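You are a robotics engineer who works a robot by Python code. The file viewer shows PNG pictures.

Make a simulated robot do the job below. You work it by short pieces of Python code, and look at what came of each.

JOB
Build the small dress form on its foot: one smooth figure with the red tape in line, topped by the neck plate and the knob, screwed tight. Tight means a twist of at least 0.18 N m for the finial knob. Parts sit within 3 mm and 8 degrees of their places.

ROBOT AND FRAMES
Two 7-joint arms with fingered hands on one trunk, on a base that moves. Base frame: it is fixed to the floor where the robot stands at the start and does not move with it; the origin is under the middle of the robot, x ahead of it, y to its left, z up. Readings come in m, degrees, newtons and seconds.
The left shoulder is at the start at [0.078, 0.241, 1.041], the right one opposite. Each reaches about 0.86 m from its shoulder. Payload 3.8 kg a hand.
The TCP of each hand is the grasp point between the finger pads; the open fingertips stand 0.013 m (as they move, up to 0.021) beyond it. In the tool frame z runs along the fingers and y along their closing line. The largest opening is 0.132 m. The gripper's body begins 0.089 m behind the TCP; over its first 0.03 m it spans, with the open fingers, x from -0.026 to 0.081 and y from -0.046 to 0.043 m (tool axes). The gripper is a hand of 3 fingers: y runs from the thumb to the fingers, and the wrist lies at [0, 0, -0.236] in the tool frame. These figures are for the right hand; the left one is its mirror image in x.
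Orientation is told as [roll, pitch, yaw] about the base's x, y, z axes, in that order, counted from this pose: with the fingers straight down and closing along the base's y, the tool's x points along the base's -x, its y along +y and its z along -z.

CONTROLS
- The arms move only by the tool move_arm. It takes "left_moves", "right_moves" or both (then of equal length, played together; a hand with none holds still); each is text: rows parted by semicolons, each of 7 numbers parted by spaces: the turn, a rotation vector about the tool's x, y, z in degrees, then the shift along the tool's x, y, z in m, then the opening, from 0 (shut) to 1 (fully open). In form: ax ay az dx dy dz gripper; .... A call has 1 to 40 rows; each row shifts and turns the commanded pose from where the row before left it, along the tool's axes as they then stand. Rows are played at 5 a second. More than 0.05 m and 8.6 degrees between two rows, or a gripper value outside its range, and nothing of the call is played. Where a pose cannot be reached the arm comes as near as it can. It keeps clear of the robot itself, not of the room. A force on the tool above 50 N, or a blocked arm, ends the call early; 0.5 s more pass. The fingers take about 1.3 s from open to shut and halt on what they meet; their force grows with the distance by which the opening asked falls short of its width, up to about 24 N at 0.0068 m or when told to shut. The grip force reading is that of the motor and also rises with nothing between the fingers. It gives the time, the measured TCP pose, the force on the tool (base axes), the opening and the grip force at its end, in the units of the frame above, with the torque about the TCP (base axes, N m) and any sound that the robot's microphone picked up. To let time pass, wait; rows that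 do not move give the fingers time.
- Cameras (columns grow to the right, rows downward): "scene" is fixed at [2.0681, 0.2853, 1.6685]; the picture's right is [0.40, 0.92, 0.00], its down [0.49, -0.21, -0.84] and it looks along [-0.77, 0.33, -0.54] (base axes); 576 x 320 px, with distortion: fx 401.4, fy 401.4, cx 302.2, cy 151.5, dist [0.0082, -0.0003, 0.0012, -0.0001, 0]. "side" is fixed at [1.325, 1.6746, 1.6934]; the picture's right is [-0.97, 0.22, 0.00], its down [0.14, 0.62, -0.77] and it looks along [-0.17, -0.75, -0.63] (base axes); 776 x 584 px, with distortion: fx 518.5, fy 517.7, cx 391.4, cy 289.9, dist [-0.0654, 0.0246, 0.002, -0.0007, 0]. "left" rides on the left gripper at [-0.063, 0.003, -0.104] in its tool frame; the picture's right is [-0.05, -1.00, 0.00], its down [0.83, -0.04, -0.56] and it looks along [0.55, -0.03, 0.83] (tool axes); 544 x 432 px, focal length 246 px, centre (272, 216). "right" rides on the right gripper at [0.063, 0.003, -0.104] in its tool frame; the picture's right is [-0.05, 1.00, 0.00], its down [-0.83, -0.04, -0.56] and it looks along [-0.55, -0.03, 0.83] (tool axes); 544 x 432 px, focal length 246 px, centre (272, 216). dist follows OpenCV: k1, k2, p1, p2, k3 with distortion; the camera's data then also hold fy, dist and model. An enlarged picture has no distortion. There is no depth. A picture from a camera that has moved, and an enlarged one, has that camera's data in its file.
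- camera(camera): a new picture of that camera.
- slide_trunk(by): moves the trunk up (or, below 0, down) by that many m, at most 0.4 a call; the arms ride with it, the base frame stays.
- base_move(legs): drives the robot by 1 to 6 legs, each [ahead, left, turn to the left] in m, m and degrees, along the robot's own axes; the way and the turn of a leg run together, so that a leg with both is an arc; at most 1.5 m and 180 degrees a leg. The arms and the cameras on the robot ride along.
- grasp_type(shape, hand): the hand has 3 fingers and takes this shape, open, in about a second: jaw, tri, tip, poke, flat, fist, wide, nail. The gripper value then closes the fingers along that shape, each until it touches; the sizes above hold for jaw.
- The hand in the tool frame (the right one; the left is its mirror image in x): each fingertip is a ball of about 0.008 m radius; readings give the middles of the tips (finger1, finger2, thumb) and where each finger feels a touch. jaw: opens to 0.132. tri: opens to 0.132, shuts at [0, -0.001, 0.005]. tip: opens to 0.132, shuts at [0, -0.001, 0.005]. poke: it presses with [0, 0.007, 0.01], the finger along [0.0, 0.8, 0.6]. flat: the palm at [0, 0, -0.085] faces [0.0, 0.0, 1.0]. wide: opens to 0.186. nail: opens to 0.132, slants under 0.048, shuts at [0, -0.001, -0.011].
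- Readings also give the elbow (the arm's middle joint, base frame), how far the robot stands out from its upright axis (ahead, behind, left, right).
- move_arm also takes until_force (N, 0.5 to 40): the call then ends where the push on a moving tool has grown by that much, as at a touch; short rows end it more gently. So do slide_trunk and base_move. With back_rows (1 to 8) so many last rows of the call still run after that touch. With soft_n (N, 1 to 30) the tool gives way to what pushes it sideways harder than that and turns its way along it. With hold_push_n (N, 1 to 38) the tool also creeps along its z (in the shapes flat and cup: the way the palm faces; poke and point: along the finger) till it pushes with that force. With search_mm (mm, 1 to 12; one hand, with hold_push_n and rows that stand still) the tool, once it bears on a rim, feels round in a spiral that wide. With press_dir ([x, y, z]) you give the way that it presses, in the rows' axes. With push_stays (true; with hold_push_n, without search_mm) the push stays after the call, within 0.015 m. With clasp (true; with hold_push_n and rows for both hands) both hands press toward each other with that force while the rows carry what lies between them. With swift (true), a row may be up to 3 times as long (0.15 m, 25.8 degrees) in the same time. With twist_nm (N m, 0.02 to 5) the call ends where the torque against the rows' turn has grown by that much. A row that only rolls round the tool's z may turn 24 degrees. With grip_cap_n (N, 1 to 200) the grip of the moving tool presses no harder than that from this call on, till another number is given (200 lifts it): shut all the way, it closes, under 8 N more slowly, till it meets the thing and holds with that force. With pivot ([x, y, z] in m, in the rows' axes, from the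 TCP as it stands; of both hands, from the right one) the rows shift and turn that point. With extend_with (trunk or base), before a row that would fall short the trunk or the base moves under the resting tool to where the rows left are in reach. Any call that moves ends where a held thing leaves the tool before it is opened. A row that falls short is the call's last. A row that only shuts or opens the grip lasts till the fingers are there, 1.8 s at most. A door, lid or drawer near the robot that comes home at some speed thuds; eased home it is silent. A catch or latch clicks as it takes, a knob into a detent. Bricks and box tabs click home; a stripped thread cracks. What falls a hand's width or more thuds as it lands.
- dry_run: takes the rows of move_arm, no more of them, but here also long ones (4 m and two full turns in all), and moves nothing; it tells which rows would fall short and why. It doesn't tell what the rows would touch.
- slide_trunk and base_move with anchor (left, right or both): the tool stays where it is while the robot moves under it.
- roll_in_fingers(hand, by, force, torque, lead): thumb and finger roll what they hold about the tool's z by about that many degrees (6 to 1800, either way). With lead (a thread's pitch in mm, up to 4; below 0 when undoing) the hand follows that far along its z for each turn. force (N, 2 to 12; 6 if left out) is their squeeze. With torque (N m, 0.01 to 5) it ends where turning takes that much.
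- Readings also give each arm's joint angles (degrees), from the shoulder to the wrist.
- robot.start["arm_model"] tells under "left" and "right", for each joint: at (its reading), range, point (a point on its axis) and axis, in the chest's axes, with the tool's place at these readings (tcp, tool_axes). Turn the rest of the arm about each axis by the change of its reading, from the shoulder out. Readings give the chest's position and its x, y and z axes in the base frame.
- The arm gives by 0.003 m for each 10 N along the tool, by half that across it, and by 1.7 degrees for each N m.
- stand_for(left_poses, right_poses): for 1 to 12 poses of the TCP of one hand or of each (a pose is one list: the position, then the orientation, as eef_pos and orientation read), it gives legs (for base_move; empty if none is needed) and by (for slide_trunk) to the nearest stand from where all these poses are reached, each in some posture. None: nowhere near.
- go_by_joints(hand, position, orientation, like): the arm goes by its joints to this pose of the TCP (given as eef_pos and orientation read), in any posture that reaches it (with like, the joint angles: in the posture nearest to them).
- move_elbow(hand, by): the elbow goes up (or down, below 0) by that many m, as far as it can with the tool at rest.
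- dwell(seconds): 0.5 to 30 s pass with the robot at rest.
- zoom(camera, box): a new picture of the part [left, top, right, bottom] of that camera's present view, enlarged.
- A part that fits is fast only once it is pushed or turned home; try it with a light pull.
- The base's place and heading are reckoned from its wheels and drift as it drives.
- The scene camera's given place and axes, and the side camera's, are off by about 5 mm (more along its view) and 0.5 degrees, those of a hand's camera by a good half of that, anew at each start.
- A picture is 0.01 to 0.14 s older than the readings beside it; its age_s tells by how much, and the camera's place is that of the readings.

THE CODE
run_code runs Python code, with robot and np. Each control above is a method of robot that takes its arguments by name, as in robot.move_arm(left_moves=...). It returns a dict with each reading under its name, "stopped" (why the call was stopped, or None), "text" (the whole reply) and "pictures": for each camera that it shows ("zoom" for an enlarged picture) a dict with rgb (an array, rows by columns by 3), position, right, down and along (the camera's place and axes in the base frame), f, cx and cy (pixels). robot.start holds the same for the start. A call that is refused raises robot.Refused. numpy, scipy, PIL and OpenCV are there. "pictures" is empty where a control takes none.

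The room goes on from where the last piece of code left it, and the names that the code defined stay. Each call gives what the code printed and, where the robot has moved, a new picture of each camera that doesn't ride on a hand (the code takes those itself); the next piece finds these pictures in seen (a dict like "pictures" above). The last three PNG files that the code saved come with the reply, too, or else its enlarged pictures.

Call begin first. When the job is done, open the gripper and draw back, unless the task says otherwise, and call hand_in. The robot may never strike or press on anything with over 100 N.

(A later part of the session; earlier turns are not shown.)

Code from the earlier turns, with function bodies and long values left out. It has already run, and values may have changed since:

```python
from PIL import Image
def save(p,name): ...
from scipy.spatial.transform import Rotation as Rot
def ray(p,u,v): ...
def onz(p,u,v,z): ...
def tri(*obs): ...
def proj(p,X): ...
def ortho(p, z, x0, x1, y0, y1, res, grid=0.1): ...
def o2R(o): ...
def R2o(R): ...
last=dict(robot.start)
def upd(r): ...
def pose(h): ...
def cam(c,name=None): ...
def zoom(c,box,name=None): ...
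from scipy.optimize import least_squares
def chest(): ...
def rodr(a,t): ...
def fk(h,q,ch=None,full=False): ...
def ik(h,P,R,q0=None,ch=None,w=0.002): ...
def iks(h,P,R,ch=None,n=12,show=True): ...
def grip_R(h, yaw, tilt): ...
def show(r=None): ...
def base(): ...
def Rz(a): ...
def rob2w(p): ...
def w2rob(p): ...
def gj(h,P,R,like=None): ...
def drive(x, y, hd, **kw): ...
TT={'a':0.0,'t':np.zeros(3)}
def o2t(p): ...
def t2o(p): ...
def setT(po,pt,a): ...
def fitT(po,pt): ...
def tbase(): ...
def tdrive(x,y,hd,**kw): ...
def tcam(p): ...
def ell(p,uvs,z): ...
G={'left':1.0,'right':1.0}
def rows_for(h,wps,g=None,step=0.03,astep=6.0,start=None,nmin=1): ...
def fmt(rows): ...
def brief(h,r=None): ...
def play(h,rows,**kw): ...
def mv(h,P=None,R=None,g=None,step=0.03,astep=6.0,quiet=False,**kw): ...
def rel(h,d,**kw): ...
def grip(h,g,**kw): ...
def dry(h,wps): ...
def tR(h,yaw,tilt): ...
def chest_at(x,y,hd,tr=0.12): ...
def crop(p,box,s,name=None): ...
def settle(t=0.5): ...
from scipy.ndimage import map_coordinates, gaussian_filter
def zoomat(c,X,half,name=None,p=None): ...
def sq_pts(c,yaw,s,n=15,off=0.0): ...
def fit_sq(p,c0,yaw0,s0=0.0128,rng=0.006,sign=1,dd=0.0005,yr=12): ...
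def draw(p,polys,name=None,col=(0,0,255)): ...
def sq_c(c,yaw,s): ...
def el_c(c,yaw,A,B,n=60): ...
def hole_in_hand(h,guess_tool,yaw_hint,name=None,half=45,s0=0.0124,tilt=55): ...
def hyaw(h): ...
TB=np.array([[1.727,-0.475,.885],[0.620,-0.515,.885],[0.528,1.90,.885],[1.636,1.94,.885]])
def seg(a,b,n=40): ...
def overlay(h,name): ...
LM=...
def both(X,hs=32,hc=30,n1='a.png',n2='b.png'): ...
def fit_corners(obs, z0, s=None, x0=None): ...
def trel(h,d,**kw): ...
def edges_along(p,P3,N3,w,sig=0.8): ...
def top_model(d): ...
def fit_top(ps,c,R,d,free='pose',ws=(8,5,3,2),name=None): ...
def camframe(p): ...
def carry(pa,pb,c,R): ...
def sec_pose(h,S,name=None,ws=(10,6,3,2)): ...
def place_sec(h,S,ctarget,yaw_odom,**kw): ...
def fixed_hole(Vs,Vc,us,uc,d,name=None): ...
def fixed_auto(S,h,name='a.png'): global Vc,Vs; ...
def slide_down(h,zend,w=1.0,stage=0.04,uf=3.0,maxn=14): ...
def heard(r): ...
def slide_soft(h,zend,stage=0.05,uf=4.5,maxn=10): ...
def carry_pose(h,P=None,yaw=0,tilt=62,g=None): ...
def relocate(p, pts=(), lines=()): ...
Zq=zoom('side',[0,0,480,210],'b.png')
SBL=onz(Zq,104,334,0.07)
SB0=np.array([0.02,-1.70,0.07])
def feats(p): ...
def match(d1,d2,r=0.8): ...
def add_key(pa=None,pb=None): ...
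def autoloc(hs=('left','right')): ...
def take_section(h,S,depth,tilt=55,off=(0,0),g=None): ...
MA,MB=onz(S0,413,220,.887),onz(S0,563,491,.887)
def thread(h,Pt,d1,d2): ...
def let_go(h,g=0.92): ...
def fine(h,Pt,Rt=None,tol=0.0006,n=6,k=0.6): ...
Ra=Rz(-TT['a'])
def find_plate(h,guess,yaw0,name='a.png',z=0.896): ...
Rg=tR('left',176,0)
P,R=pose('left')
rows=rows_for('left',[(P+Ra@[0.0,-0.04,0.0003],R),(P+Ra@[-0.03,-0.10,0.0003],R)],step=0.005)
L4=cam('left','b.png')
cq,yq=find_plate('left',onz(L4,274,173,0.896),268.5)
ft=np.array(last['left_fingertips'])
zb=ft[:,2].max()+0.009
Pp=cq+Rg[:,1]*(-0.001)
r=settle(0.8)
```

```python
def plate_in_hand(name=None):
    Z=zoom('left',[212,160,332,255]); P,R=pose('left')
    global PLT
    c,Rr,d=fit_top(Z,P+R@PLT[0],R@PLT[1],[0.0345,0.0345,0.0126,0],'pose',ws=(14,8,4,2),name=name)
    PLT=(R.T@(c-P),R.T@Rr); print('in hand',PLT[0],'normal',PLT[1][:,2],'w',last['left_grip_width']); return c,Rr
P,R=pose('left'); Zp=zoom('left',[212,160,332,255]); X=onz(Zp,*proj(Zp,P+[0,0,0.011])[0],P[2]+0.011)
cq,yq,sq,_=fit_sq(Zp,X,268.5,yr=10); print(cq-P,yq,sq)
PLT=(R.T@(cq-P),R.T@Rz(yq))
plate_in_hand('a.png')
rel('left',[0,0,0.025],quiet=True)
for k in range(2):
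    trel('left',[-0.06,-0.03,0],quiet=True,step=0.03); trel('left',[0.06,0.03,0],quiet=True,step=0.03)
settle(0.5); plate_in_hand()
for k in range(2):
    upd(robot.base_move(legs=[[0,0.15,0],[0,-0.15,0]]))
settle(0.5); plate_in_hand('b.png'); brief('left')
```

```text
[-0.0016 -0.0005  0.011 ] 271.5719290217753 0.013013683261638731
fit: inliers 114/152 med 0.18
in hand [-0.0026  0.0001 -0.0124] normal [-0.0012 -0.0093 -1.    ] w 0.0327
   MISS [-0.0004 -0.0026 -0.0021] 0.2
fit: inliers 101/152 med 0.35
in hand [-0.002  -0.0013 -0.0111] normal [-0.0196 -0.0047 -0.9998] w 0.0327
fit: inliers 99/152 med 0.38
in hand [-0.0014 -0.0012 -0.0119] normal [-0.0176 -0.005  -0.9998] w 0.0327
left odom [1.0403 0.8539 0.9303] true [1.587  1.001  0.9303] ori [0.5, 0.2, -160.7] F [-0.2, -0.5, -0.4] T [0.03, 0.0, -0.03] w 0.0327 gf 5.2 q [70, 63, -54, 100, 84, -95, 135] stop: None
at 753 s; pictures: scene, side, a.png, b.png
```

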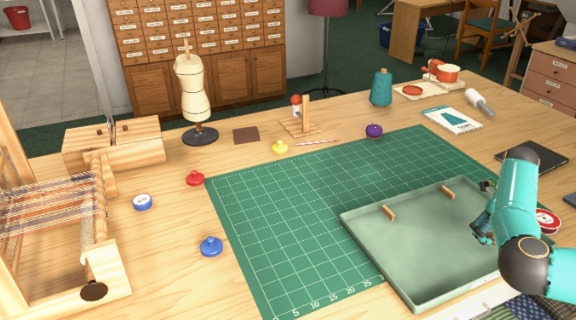

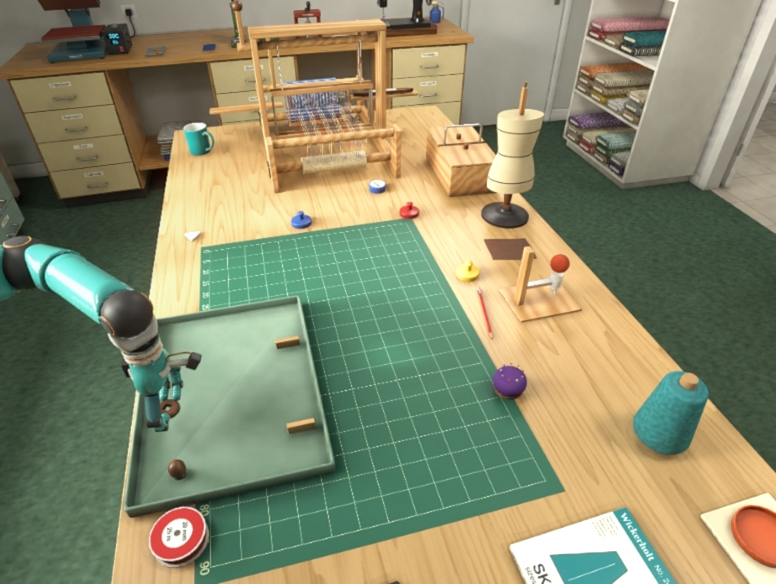

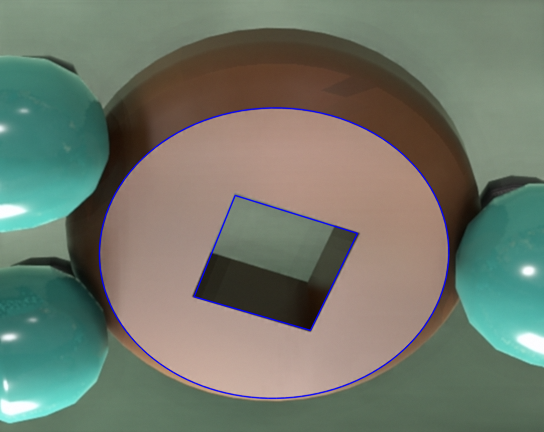

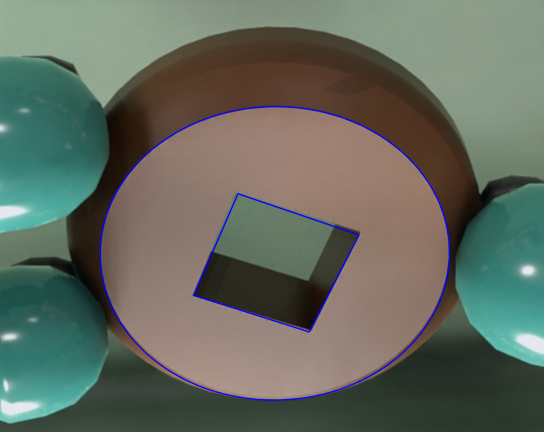

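```python
rel('left',[0,0,0.18],step=0.02,quiet=True)
tdrive(2.2,1.05,180)
carry_pose('left',[0.58,0.19,1.15],tilt=85); carry_pose('right',[0.56,-0.18,1.12],yaw=0,tilt=68); show()
autoloc()
zoom('left',[212,160,332,255],'b.png'); zoom('right',[212,152,332,247],'c.png')
tdrive(2.2,1.0,-89)
tdrive(2.2,-0.7,-135)
tdrive(2.15,-0.85,-178)
tdrive(2.1,-1.0,-178)
pl=overlay('left','a.png')
```

```text
drive -> [1.5813, 1.1511, -156.4] None
  true (array([2.2013, 1.0614]), np.float64(-179.56706971184238))
left odom [1.1254 0.7463 1.1508] true [1.6229 0.8686 1.1508] ori [-2.2, -84.9, -154.0] F [0.0, 0.3, -0.5] T [0.01, 0.01, 0.0] w 0.0324 gf 4.9 q [40, 2, 0, 128, -11, -73, 98] stop: None
right odom [0.9978 1.0917 1.1201] true [1.6414 1.2364 1.1201] ori [0.3, 67.9, 23.8] F [-0.5, 0.0, -1.2] T [0.05, -0.04, -0.01] w 0.0328 gf 23.6 q [46, 9, -2, 129, -4, -98, 104] stop: None
t 769.4 stopped None base [1.5814, 1.151, -156.4] out [0.58, 0.28, 0.306, 0.316] trunk [-0.474, 0.007]
  left [1.1265, 0.7464, 1.1492] [-2.5, -84.9, -153.8] F [-1.3, -0.1, -0.7] T [-0.01, 0.03, -0.01] w 0.0324 gf 4.7 q [39.4, 1.9, 0.1, 128.1, -10.7, -72.7, 98.0]
  right [0.9978, 1.0917, 1.1201] [0.3, 67.9, 23.8] F [-0.5, 0.0, -1.2] T [0.05, -0.04, -0.01] w 0.0328 gf 23.6 q [46.0, 9.3, -2.2, 128.8, -4.1, -97.5, 103.8]
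autoloc shift [0.0169 0.0727 1.5068] inliers 17 27 (array([2.2182, 1.134 ]), np.float64(-178.0602794571394))
drive -> [1.613, 1.015, -66.6] None
  true (array([2.1974, 0.9959]), np.float64(-88.26027945713938))
drive -> [2.2561, -0.527, -111.9] None
  true (array([ 2.2259, -0.6746]), np.float64(-133.5602794571394))
drive -> [2.2487, -0.7103, -155.7] None
  true (array([ 2.1514, -0.8422]), np.float64(-177.36027945713937))
drive -> [2.2654, -0.8818, -156.0] None
  true (array([ 2.1036, -1.0078]), np.float64(-177.66027945713938))
at 792 s; pictures: scene, side, b.png, c.png, a.png
```

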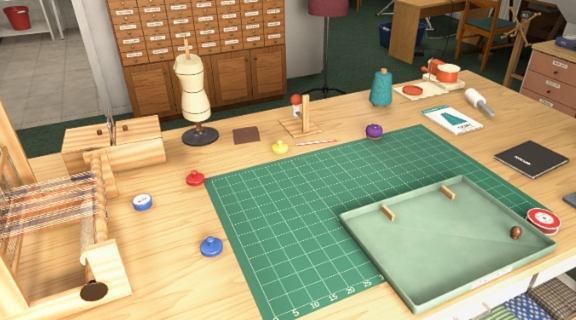

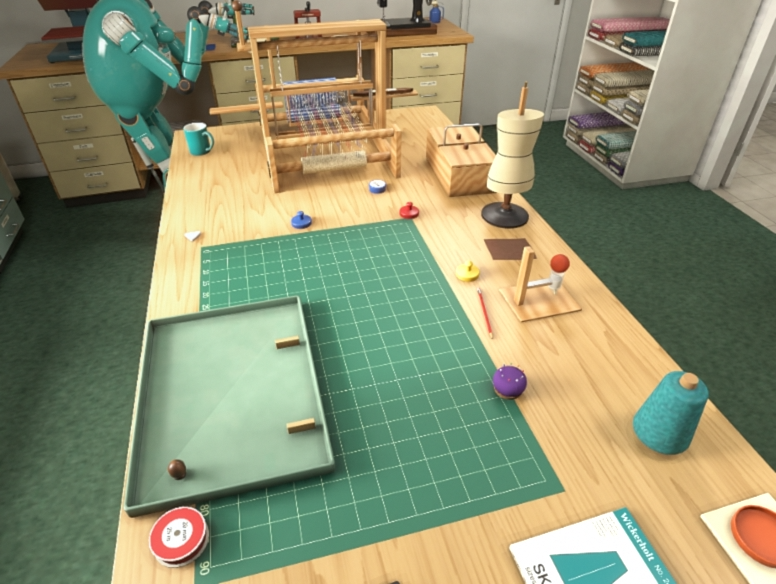

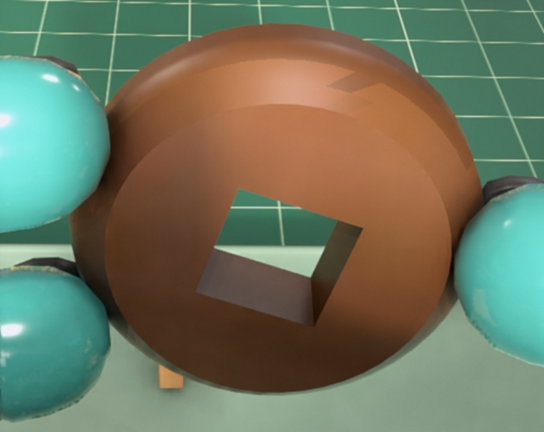

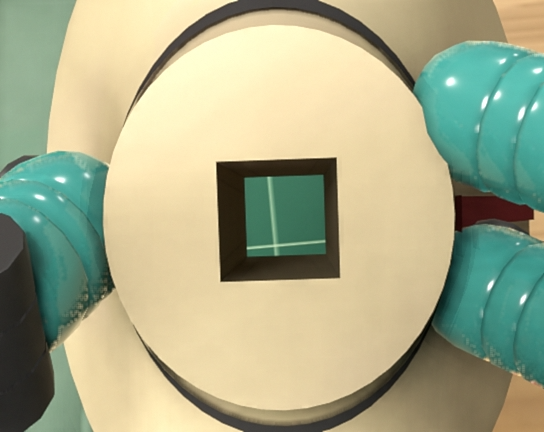

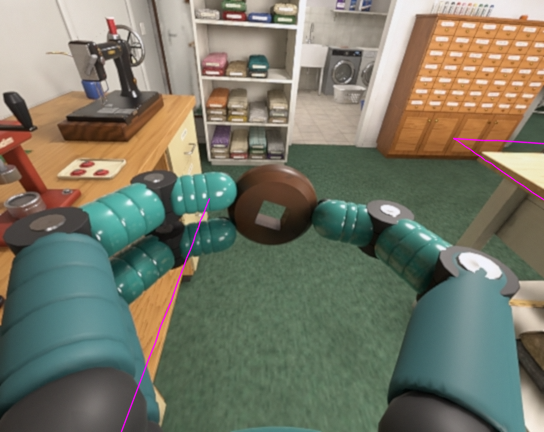

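```python
Zr=zoom('side',[380,0,776,297],'b.png')
LM.update(sbtop=onz(Zr,178,92,.885),shelfN=onz(Zr,562,365,0),shelfF=onz(Zr,351,293,0)); print(LM['sbtop'],LM['shelfN'],LM['shelfF'])
sv=(TT['a'],TT['t'].copy()); autoloc(); TT['a'],TT['t']=sv
relocate(pl,[((476,152),TB[1]),((196,97),LM['sbtop'])],[((211,165),LM['shelfF'],LM['shelfF']+[0,0,1]),((286,165),LM['shelfN'],LM['shelfN']+[0,0,1]),((543,188),TB[0],TB[1])])
pl=overlay('left','a.png'); zoom('left',[212,160,332,255],'c.png');
```

```text
[ 0.046  -1.5855  0.885 ] [-1.3587 -1.0557  0.    ] [-0.907  -1.8223  0.    ]
autoloc shift [-0.2159 -0.1689 -6.1058] inliers 31 60 (array([ 1.8877, -1.1767]), np.float64(176.2339396982212))
shift [-0.1902 -0.06   -2.8885] res [-0.5  3.   6.  -0.7  1.4  5.6  5. ] (array([ 1.9135, -1.0677]), np.float64(179.4511752218193))
at 792 s; pictures: b.png, a.png, c.png
```

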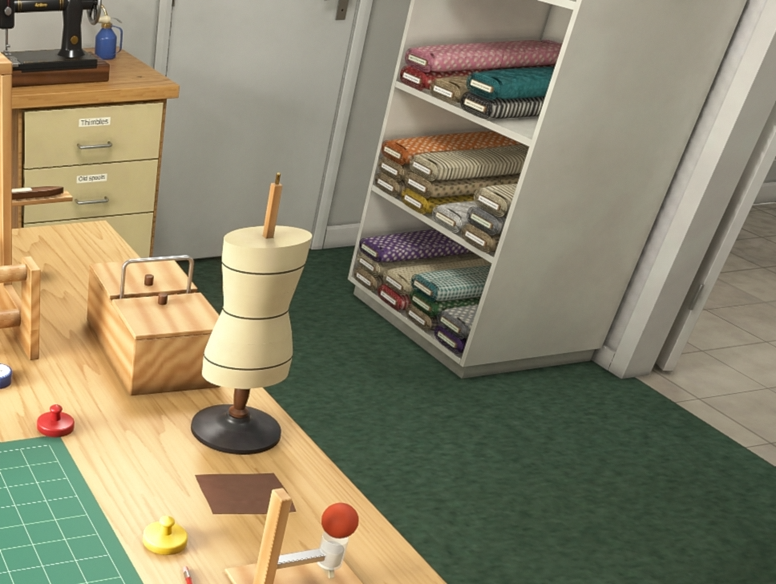

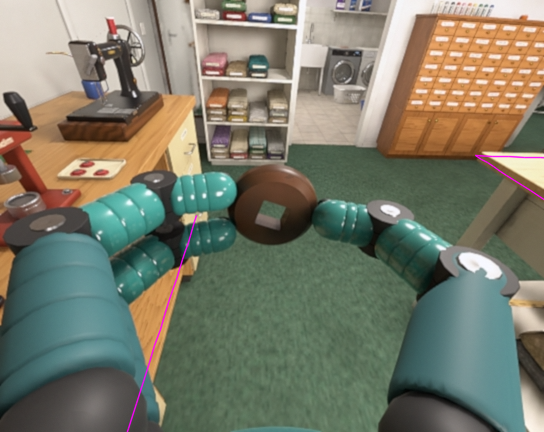

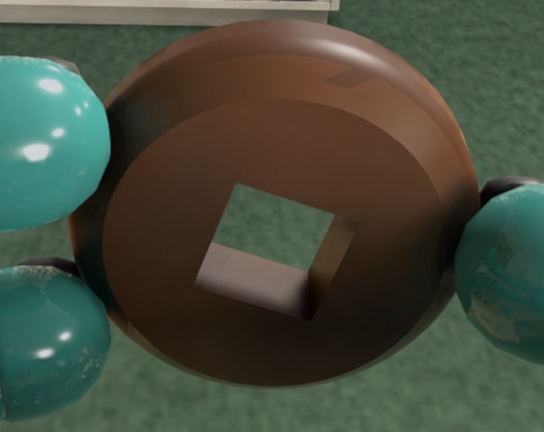

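```python
r=settle(0.6); print(r.get('left_touch'),last['left_fingertips'],last['left_grip_width'],last['left_gripper_force'])
Z=zoom('left',[212,160,332,255]); P,R=pose('left')
def pnp_sq(Z,uvs,h,s=0.0128,extra=None):
    P,R=pose(h)
    def f(x):
        c=P+R@x[:3]; Rr=R@Rot.from_rotvec(np.r_[x[3:5],0]).as_matrix()@Rz(x[5])
        return (proj(Z,c+sq_c(np.zeros(3),0,s)@Rr.T)-uvs).ravel()
    return f
def ell_pts_fit(Z,uvs,hole,P,R,x0):
    def f(x):
        c=P+R@x[:3]; n=R@np.array([x[3],x[4],1.]); n/=np.linalg.norm(n); out=[]
        for uv in uvs:
            o,d=ray(Z,*uv); X=o+d*((c-o)@n)/(d@n); out.append(np.linalg.norm(X-c)-0.0172)
        o,d=ray(Z,*hole); X=o+d*((c-o)@n)/(d@n); out+=list(X-c)
        return np.array(out)*1000
    r=least_squares(f,x0,x_scale=[1e-3]*3+[.02,.02]); return r.x,np.abs(r.fun).max()
print('now',ell_pts_fit(Z,[(104,245),(442,240),(275,99),(275,385),(150,143),(400,145),(160,350),(390,343)],(276,252),P,R,[0,0,-0.011,0,0]))
print('start',ell_pts_fit(Z,[(100,253),(449,253),(274,108),(274,398)],(274,264),P,R,[0,0,-0.011,0,0]))
im=np.clip(np.asarray(Z['rgb']).astype(float)*2.0,0,255); Image.fromarray(im.astype(np.uint8)).save('a.png')
zoom('side',[180,0,270,60],'b.png');
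```

```text
[[-0.007, 0.0196, -0.003], [0.0076, 0.0204, -0.0032], [0.0012, -0.0204, -0.0039]] [[-0.012, 0.0235, -0.0116], [0.0118, 0.0239, -0.0113], [0.0002, -0.0271, -0.0124]] 0.0324 5.0
now (array([ 0.0011, -0.0001, -0.0084,  0.0251,  0.0252]), np.float64(0.1898679602387876))
start (array([ 0.0002, -0.0001, -0.0118,  0.0046, -0.0191]), np.float64(0.1088153027326566))
at 792 s; pictures: scene, side, a.png, b.png
```

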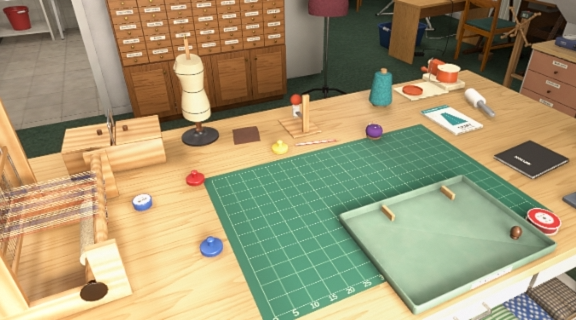

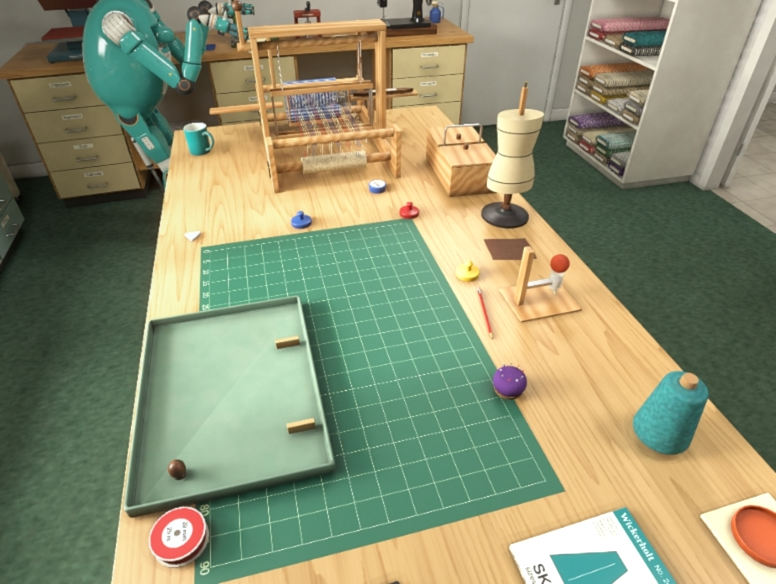

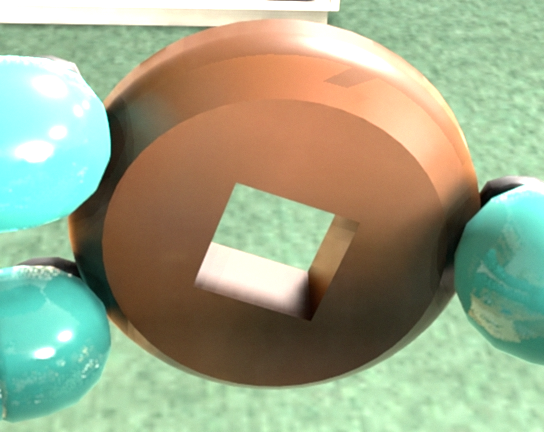

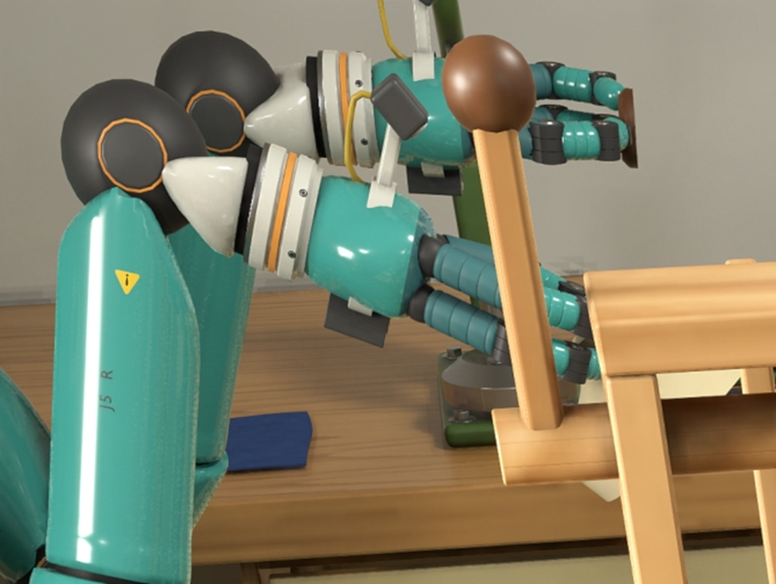

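```python
b,a=base(); P,R=pose('left'); W=P-R[:,2]*0.236
wps=[(W+grip_R('left',a,t)[:,2]*0.236,grip_R('left',a,t)) for t in range(95,181,5)]
dry('left',wps[::3]+[wps[-1]])
r=play('left',rows_for('left',wps,step=0.012,astep=2.6)); r=settle(0.8); brief('left',r); print(r.get('left_touch'))
zoom('left',[212,160,332,255],'a.png');
```

```text
every row is in reach
left fingertips at the last pose, as now bent (base frame): [[2.044, -1.201, 1.395], [2.023, -1.211, 1.395], [2.013, -1.16, 1.394]]
left odom [ 2.0235 -1.1825  1.4058] true [ 1.5685 -1.2408  1.4058] ori [180.1, -0.1, 23.8] F [-0.4, -0.2, -0.3] T [-0.03, 0.0, -0.01] w 0.0324 gf 5.0 q [40, -10, 7, 128, -25, 25, 102] stop: None
[[-0.0063, 0.0196, -0.0026], [0.0071, 0.02, -0.0025], [0.0011, -0.0211, -0.0034]]
at 801 s; pictures: scene, side, a.png
```

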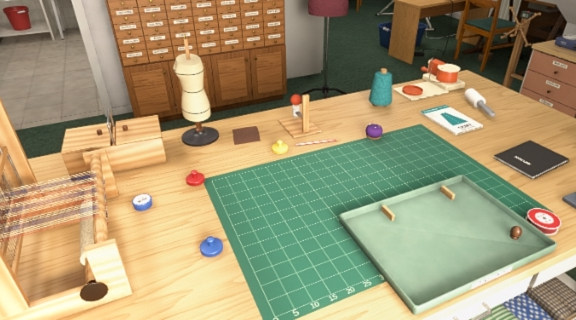

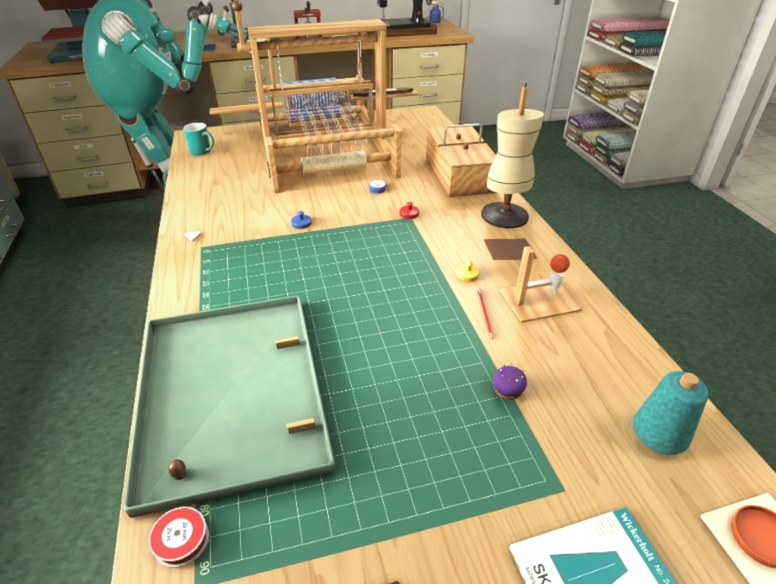

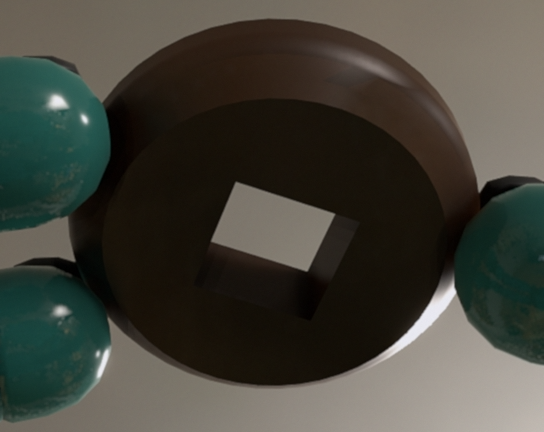

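```python
print(onz(Zq,258,96,.89),onz(Zq,345,91,.886),onz(Zq,387,88,.89),onz(Zq,300,113,.885),onz(Zq,150,118,.885),onz(Zq,195,96,.885))
print(w2rob(t2o([1.62,-1.68,0.9])))
Image.fromarray(ortho(Zq,0.885,0.9,2.5,-2.25,-1.4,0.002,0.1)).save('a.png')
zoom('side',[130,10,270,80],'b.png');
b,a=base()
for P,hd,t in [([1.62,-1.69,0.98],50,90),([1.62,-1.69,0.95],50,45),([1.62,-1.69,0.89],50,0),([1.62,-1.69,0.89],0,0)]:
    print(P,hd,t); iks('left',t2o(P),grip_R('left',a+hd,t),n=8)
```

```text
[ 1.9648 -1.7741  0.89  ] [ 1.6547 -1.7918  0.886 ] [ 1.4986 -1.7837  0.89  ] [ 1.7962 -1.5265  0.885 ] [ 2.2973 -1.5796  0.885 ] [ 2.1982 -1.8486  0.885 ]
[0.2875 0.6149 0.9   ]
[1.62, -1.69, 0.98] 50 90
left [-31.  38.  20. 130. 138.  53.  -4.] err 0.0000 margin 14 elbow [ 2.59 -1.22  0.98]
left [ -14.  106.  -41.  131.  -27.  -99. -123.] err 0.0000 margin 13 elbow [ 2.46 -1.4   1.24]
left [-10.   2.  44. 131.  -9. -31. 112.] err 0.0000 margin 13 elbow [ 2.45 -1.1   0.86]
left [ 58. -10. 118. 132.  46. -64.  12.] err 0.0000 margin 12 elbow [ 2.11 -1.13  0.94]
[1.62, -1.69, 0.95] 50 45
left [ -34.   62.   40.  129. -145.   76.  -27.] err 0.0000 margin 15 elbow [ 2.59 -1.32  1.08]
left [-13.  41.  44. 130.  27. -92. 128.] err 0.0000 margin 14 elbow [ 2.52 -1.28  0.96]
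left [  12.  134.  -58.  131.   16.  -37. -129.] err 0.0000 margin 13 elbow [ 2.43 -1.34  1.38]
left [ 71.   8. 103. 132. -25. -93.  26.] err 0.0000 margin 12 elbow [ 2.08 -1.23  1.03]
left [ 119.  142. -135.  130.   33.  -58.  172.] err 0.0001 margin 0 elbow [ 2.57 -1.32  1.21]
[1.62, -1.69, 0.89] 50 0
left [-26.  95.  17.  89. -83.  74. -47.] err 0.0000 margin 40 elbow [ 2.49 -1.4   1.21]
left [-23.  93.  17.  89.  95. -76. 133.] err 0.0000 margin 39 elbow [ 2.49 -1.4   1.2 ]
left [ 36. 113. -63.  93. 116. -56. 127.] err 0.0000 margin 34 elbow [ 2.44 -1.4   1.28]
left [ 22. 114. -51.  92. -63.  55. -53.] err 0.0000 margin 33 elbow [ 2.44 -1.4   1.29]
left [ 91.  31. 115.  93. -85. -83.  34.] err 0.0000 margin 32 elbow [ 2.09 -1.32  1.16]
left [  93.   32.  117.   93.   92.   81. -146.] err 0.0000 margin 26 elbow [ 2.09 -1.33  1.18]
[1.62, -1.69, 0.89] 0 0
left [-25.  95.  17.  89. -83.  74. -97.] err 0.0000 margin 41 elbow [ 2.49 -1.4   1.21]
left [-23.  92.  17.  89.  94. -77.  83.] err 0.0000 margin 38 elbow [ 2.49 -1.4   1.19]
left [ 40. 113. -67.  93. 115. -56.  77.] err 0.0000 margin 34 elbow [ 2.44 -1.4   1.28]
left [  25.  114.  -53.   92.  -63.   55. -103.] err 0.0000 margin 33 elbow [ 2.44 -1.4   1.29]
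left [ 91.  31. 115.  93. -85. -83. -16.] err 0.0000 margin 32 elbow [ 2.09 -1.32  1.16]
at 801 s; pictures: a.png, b.png
```

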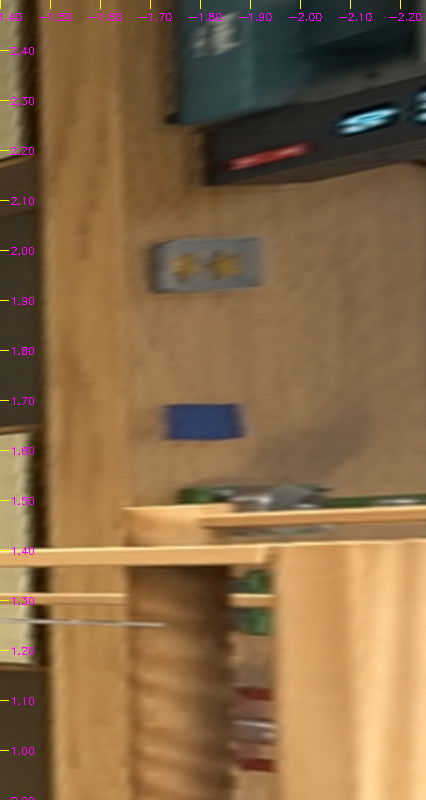

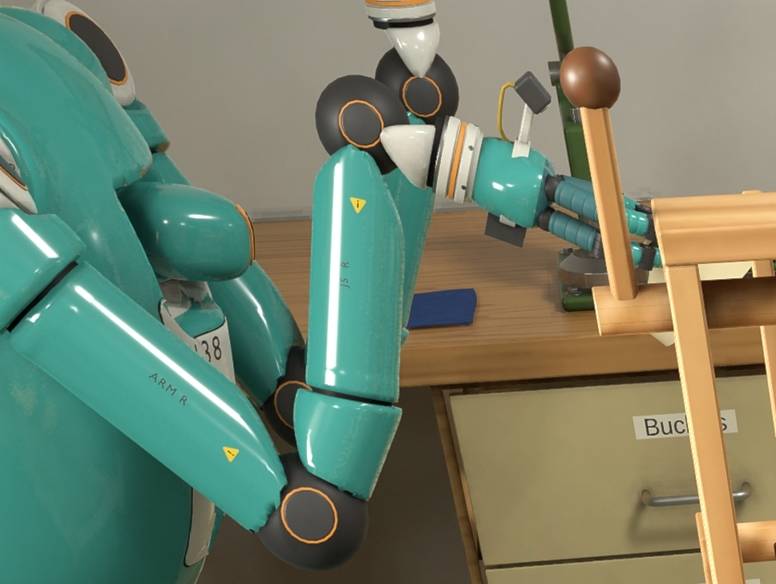

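```python
PZ0=zoom('left',[212,160,332,255])
def plate_shift(name=None):
    Z=zoom('left',[212,160,332,255],name)
    def outline(Z):
        g=np.log(np.asarray(Z['rgb']).astype(float)+12); g=gaussian_filter(g,(1.2,3,0)); out=[]
        for u,v0,v1 in ((275,5,45),(275,360,410)):
            d=np.linalg.norm(g[v0+1:v1+1,u]-g[v0-1:v1-1,u],axis=1); out.append(int(v0+d.argmax()))
        return out
    print('outline top/bottom',outline(Z),'w',last['left_grip_width'],'touch z',[t[2] for t in last.get('left_touch',[])])
plate_shift()
tdrive(1.6,-1.06,181); settle(0.5); plate_shift('a.png')
pr=overlay('right','b.png')
```

```text
outline top/bottom [19, 385] w 0.0324 touch z [-0.0026, -0.0025, -0.0034]
drive -> [1.9857, -0.9982, -154.7] None
  true (array([ 1.6107, -1.0574]), np.float64(-179.2488247781807))
outline top/bottom [19, 385] w 0.0324 touch z [-0.0029, -0.0029, -0.004]
at 804 s; pictures: scene, side, a.png, b.png
```

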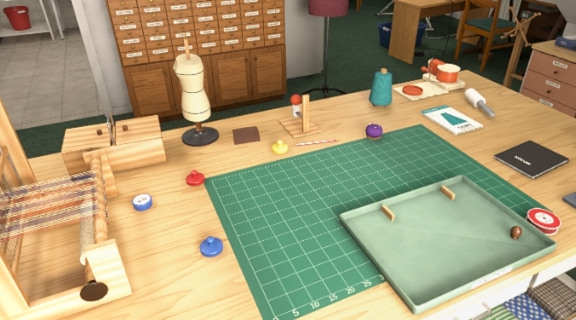

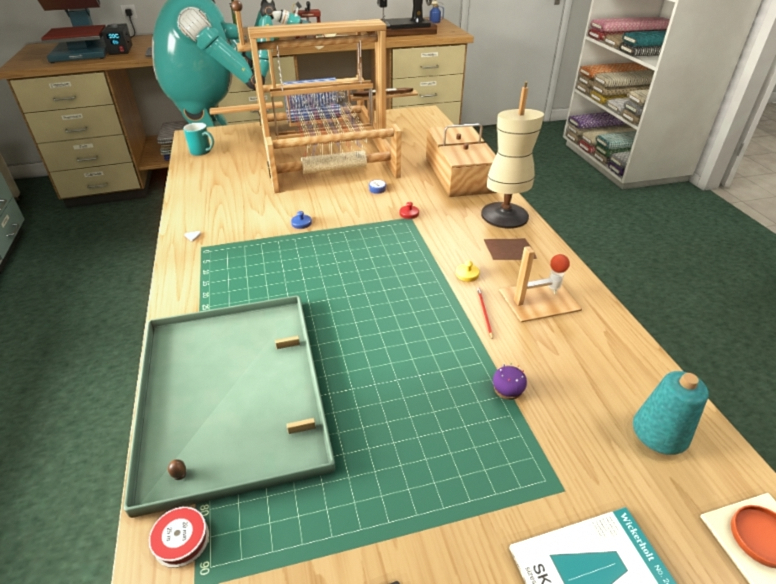

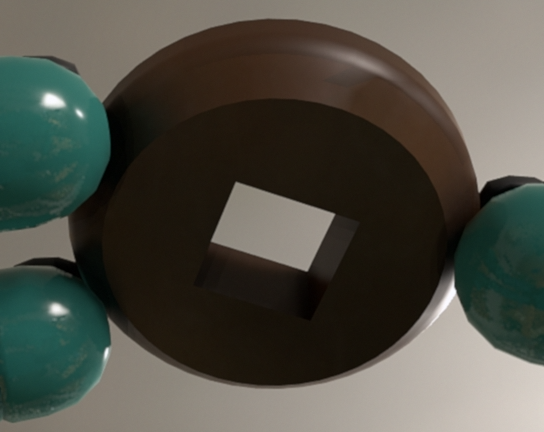

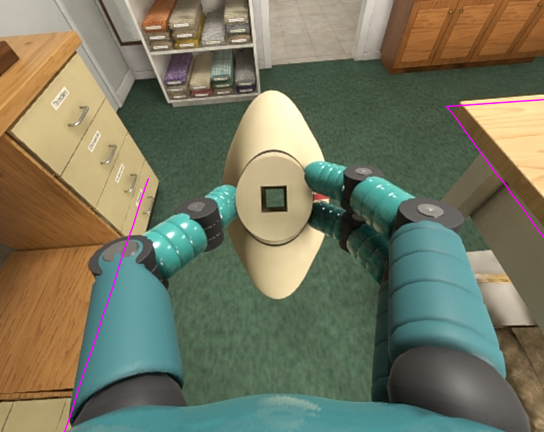

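```python
LM['shelfN']=onz(Zr,463,378,0); print(LM['shelfN'])
relocate(pr,[((457,101),TB[1]),((173,107),LM['shelfF']),((254,101),LM['shelfN'])],[((543,222),TB[0],TB[1]),((157,183),SB0,SBL)])
def plate_ok(name=None):
    Z=zoom('left',[212,160,332,255],name)
    g=np.log(np.asarray(Z['rgb']).astype(float)+12); g=gaussian_filter(g,(1.2,3,0)); out=[]
    for u,v0,v1 in ((275,3,45),(275,360,410)):
        d=np.linalg.norm(g[v0+1:v1+1,u]-g[v0-1:v1-1,u],axis=1); out.append(int(v0+d.argmax()))
    print('outline',out,'w',last['left_grip_width']); return abs(out[0]-19)<=2 and last['left_grip_width']>0.0315
for x,y in [(1.05,-1.05),(0.5,-1.07),(0.02,-1.07)]:
    tdrive(x,y,182); settle(0.5)
    if not plate_ok('a.png'): break
pr=overlay('right','b.png')
```

```text
[-0.9446 -1.0485 -0.    ]
shift [ 0.005  -0.0337 -0.5055] res [-1.5  1.7 -1.5 -0.8  4.9 -1.7 -3.6 -5.9] (array([ 1.6156, -1.0912]), np.float64(-179.75428225955878))
drive -> [1.48, -1.19, -152.6] None
  true (array([ 1.0764, -1.0507]), np.float64(-177.65428225955878))
outline [19, 385] w 0.0324
drive -> [0.9786, -1.4433, -152.2] None
  true (array([ 0.5149, -1.0679]), np.float64(-177.25428225955878))
outline [19, 385] w 0.0324
drive -> [0.5429, -1.6453, -153.3] None
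  true (array([ 0.0346, -1.0664]), np.float64(-178.3542822595588))
outline [18, 386] w 0.0324
at 816 s; pictures: scene, side, a.png, b.png
```

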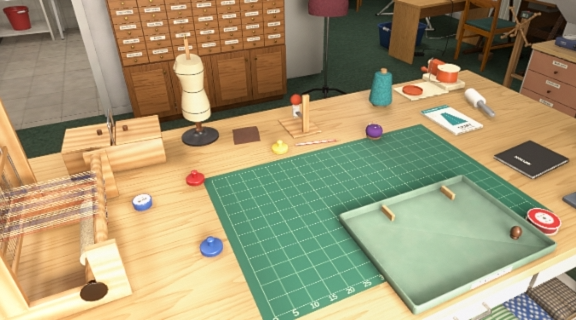

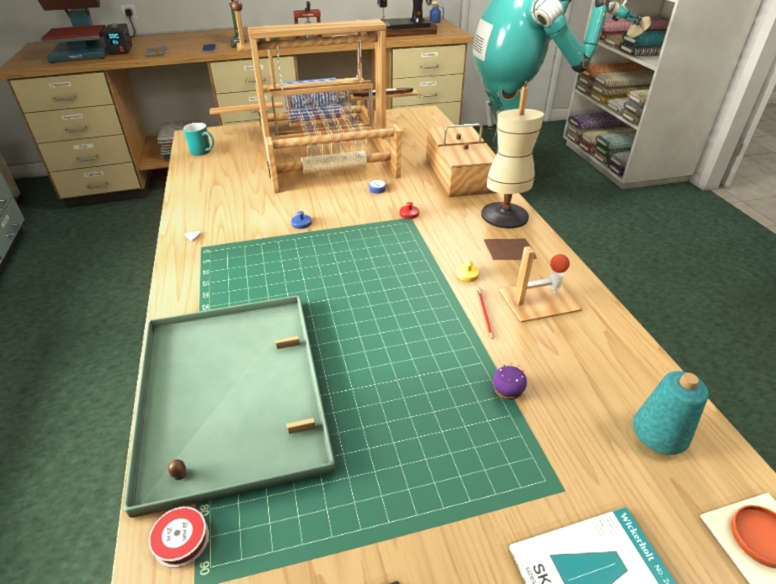

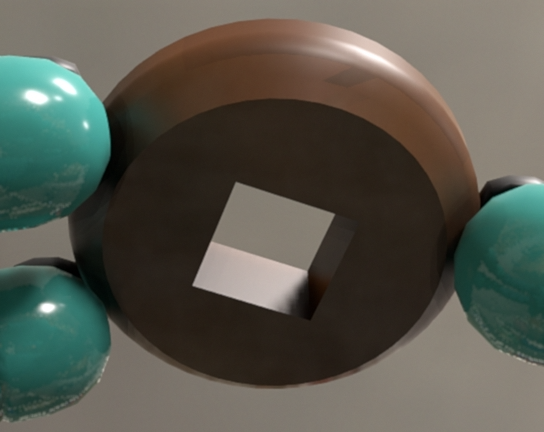

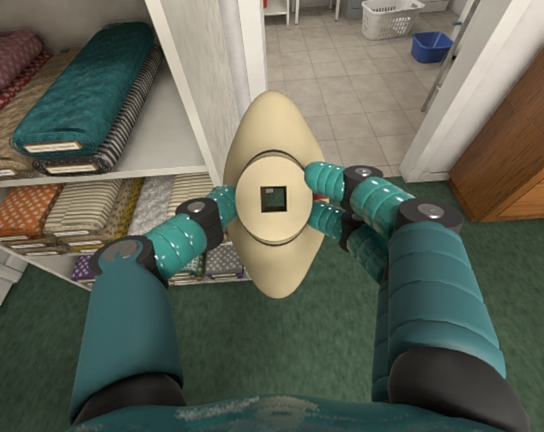

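```python
for x,y,hd in [(0.03,-1.06,135),(0.0,-1.0,92),(-0.05,-0.2,92),(-0.13,0.55,40),(-0.13,0.6,-10)]:
    tdrive(x,y,hd); settle(0.5)
    if not plate_ok('a.png'): break
pr=overlay('right','b.png')
```

```text
drive -> [0.534, -1.6415, 159.0] None
  true (array([ 0.0282, -1.0592]), np.float64(133.94571774044118))
outline [20, 386] w 0.0324
drive -> [0.4835, -1.5992, 114.8] None
  true (array([ 0.0003, -0.9994]), np.float64(89.7457177404412))
outline [21, 386] w 0.0324
drive -> [0.1097, -0.9019, 116.8] None
  true (array([-0.043 , -0.2095]), np.float64(91.7457177404412))
outline [21, 387] w 0.0324
drive -> [-0.291, -0.2572, 68.4] None
  true (array([-0.133 ,  0.5443]), np.float64(43.345717740441216))
outline [23, 388] w 0.0324
at 836 s; pictures: scene, side, a.png, b.png
```

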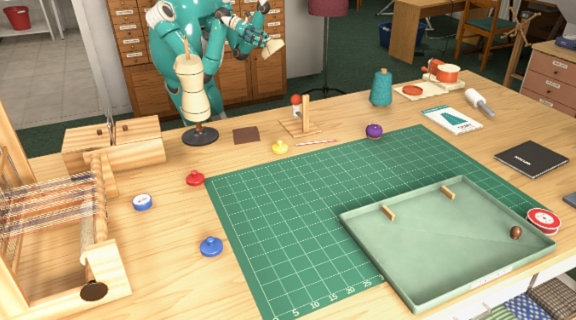

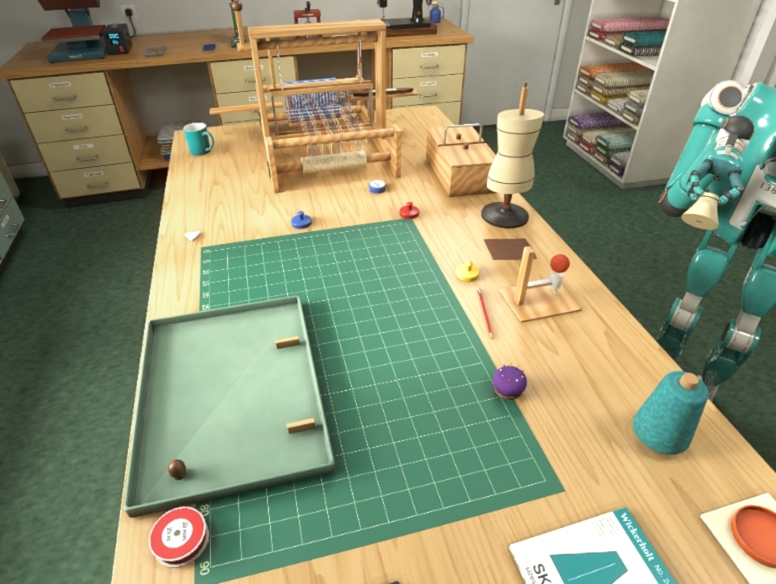

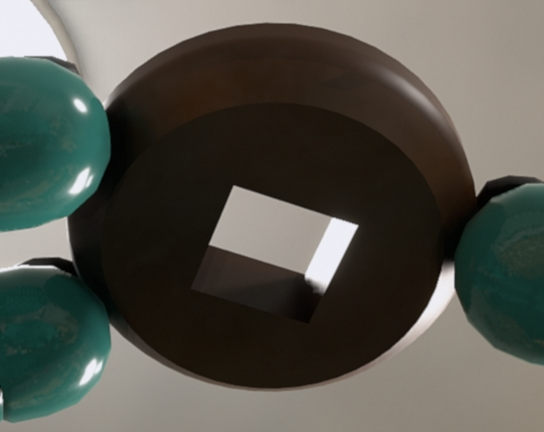

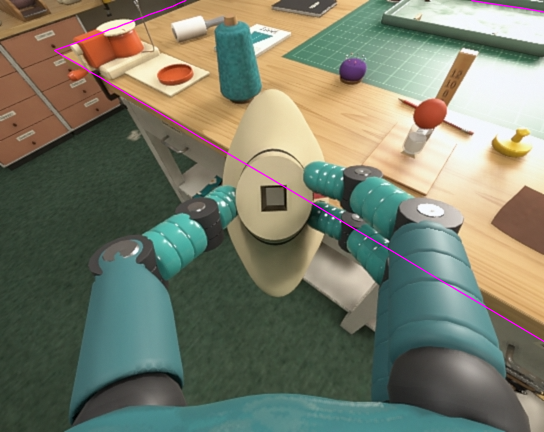

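```python
relocate(pr,[((352,69),LM['pin']),((430,113),LM['ball']),((467,52),LM['post']),((282,56),MB)])
b,a=base()
r=upd(robot.move_elbow(hand='right',by=0.3))
mv('right',rob2w([0.44,-0.30,1.22]),grip_R('right',a+20,35),step=0.02,astep=3)
tdrive(-0.1,0.52,0); tdrive(0.08,0.51,None); settle(0.5); plate_ok('a.png')
pr=overlay('right','b.png'); show()
```

```text
shift [-0.0074  0.0392 -0.4544] res [-0.1 -0.4 -2.6  1.5  3.3 -1.7 -1.8 -2.5] (array([-0.1404,  0.5834]), np.float64(42.891335588075464))
right odom [0.1498 0.0417 1.2191] true [0.3862 0.6634 1.2191] ori [0.1, 35.2, -91.5] F [0.6, 0.6, -0.1] T [-0.01, 0.0, 0.03] w 0.0327 gf 23.6 q [74, 94, -24, 116, 102, -86, 118] stop: None
drive -> [-0.2313, -0.2943, 25.6] None
  true (array([-0.1025,  0.5242]), np.float64(0.09133558807545228))
drive -> [-0.0609, -0.2327, 25.6] None
  true (array([0.0778, 0.5065]), np.float64(0.09133558807545228))
outline [24, 388] w 0.0325
t 848.0 stopped None base [-0.0607, -0.2326, 25.6] out [0.471, 0.28, 0.317, 0.603] trunk [-0.474, 0.007]
  left [0.1705, 0.0797, 1.4072] [-180.0, -0.1, -154.3] F [0.1, 0.2, 0.7] T [0.03, 0.03, 0.01] w 0.0325 gf 4.5 q [40.3, -10.3, 7.0, 128.1, -24.8, 25.3, 102.2]
  right [0.4643, -0.3129, 1.2186] [0.0, 35.2, -134.4] F [-0.8, -0.7, 0.0] T [0.0, -0.02, -0.03] w 0.0327 gf 24.2 q [73.9, 94.4, -24.1, 116.5, 101.7, -85.8, 118.0]
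at 848 s; pictures: scene, side, a.png, b.png
```

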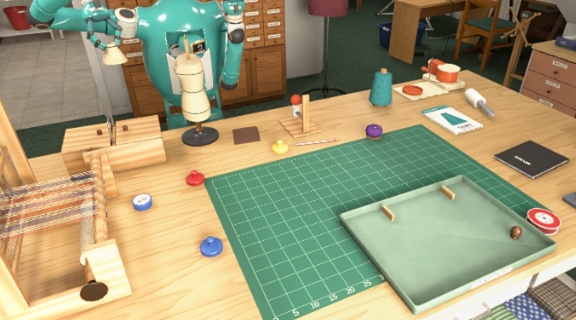

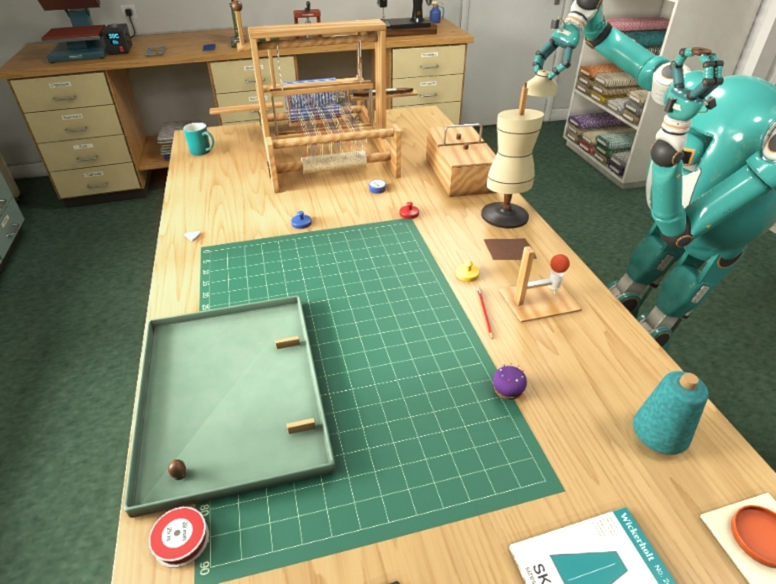

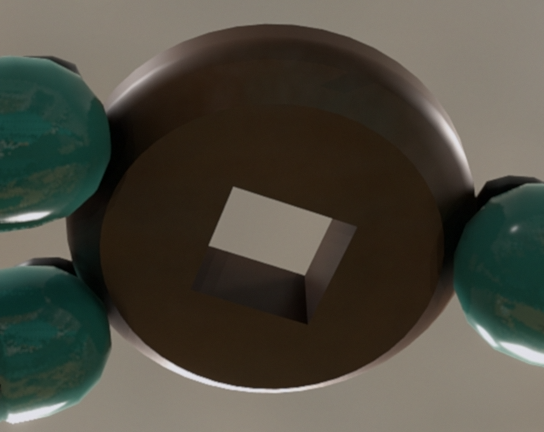

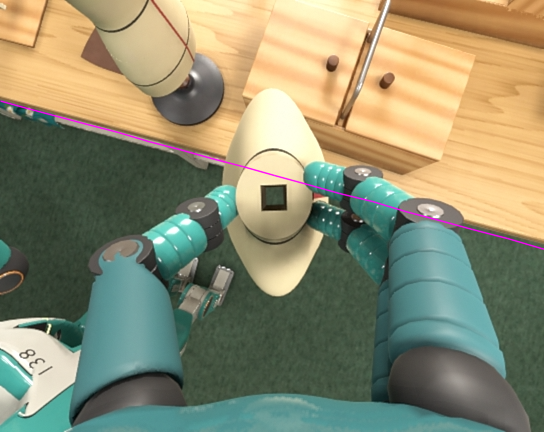

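```python
b,a=base(); P,R=pose('left'); W=P-R[:,2]*0.236
wps=[(W+grip_R('left',a,t)[:,2]*0.236,grip_R('left',a,t)) for t in range(175,109,-5)]
wps+=[(t2o([0.66,0.70,1.18]),grip_R('left',a,110))]
r=play('left',rows_for('left',wps,step=0.012,astep=2.6)); settle(0.6); brief('left',r); plate_ok(); print(o2t(last['left_elbow']))
r=upd(robot.move_elbow(hand='left',by=0.06)); print(o2t(last['left_elbow']))
wps=[(t2o([0.66,0.70,1.0]),grip_R('left',a,100))]
dry('left',wps)
r=play('left',rows_for('left',wps,step=0.012,astep=2.6),until_force=4); settle(0.6); brief('left',r); plate_ok('b.png'); print(o2t(last['left_elbow']))
pl=cam('left','a.png')
```

```text
left odom [0.3803 0.1942 1.1798] true [0.6599 0.7017 1.1798] ori [179.6, -70.2, -153.9] F [-0.2, 0.0, 0.7] T [-0.02, 0.01, 0.01] w 0.0325 gf 5.2 q [30, 2, -1, 122, -17, -34, 104] stop: None
outline [23, 389] w 0.0325
[0.2367 0.7407 0.8848]
[0.2684 0.8859 0.9384]
every row is in reach
left fingertips at the last pose, as now bent (base frame): [[0.36, 0.208, 1.008], [0.363, 0.21, 0.985], [0.382, 0.164, 0.997]]
left odom [0.3822 0.1932 0.999 ] true [0.6611 0.7    0.999 ] ori [179.5, -79.9, -154.0] F [0.4, -0.1, 0.5] T [-0.02, -0.04, 0.02] w 0.0311 gf 5.5 q [18, 15, -16, 111, -49, -28, 149] stop: None
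outline [35, 384] w 0.0311
[0.1693 0.8199 0.8677]
at 866 s; pictures: scene, side, b.png, a.png
```

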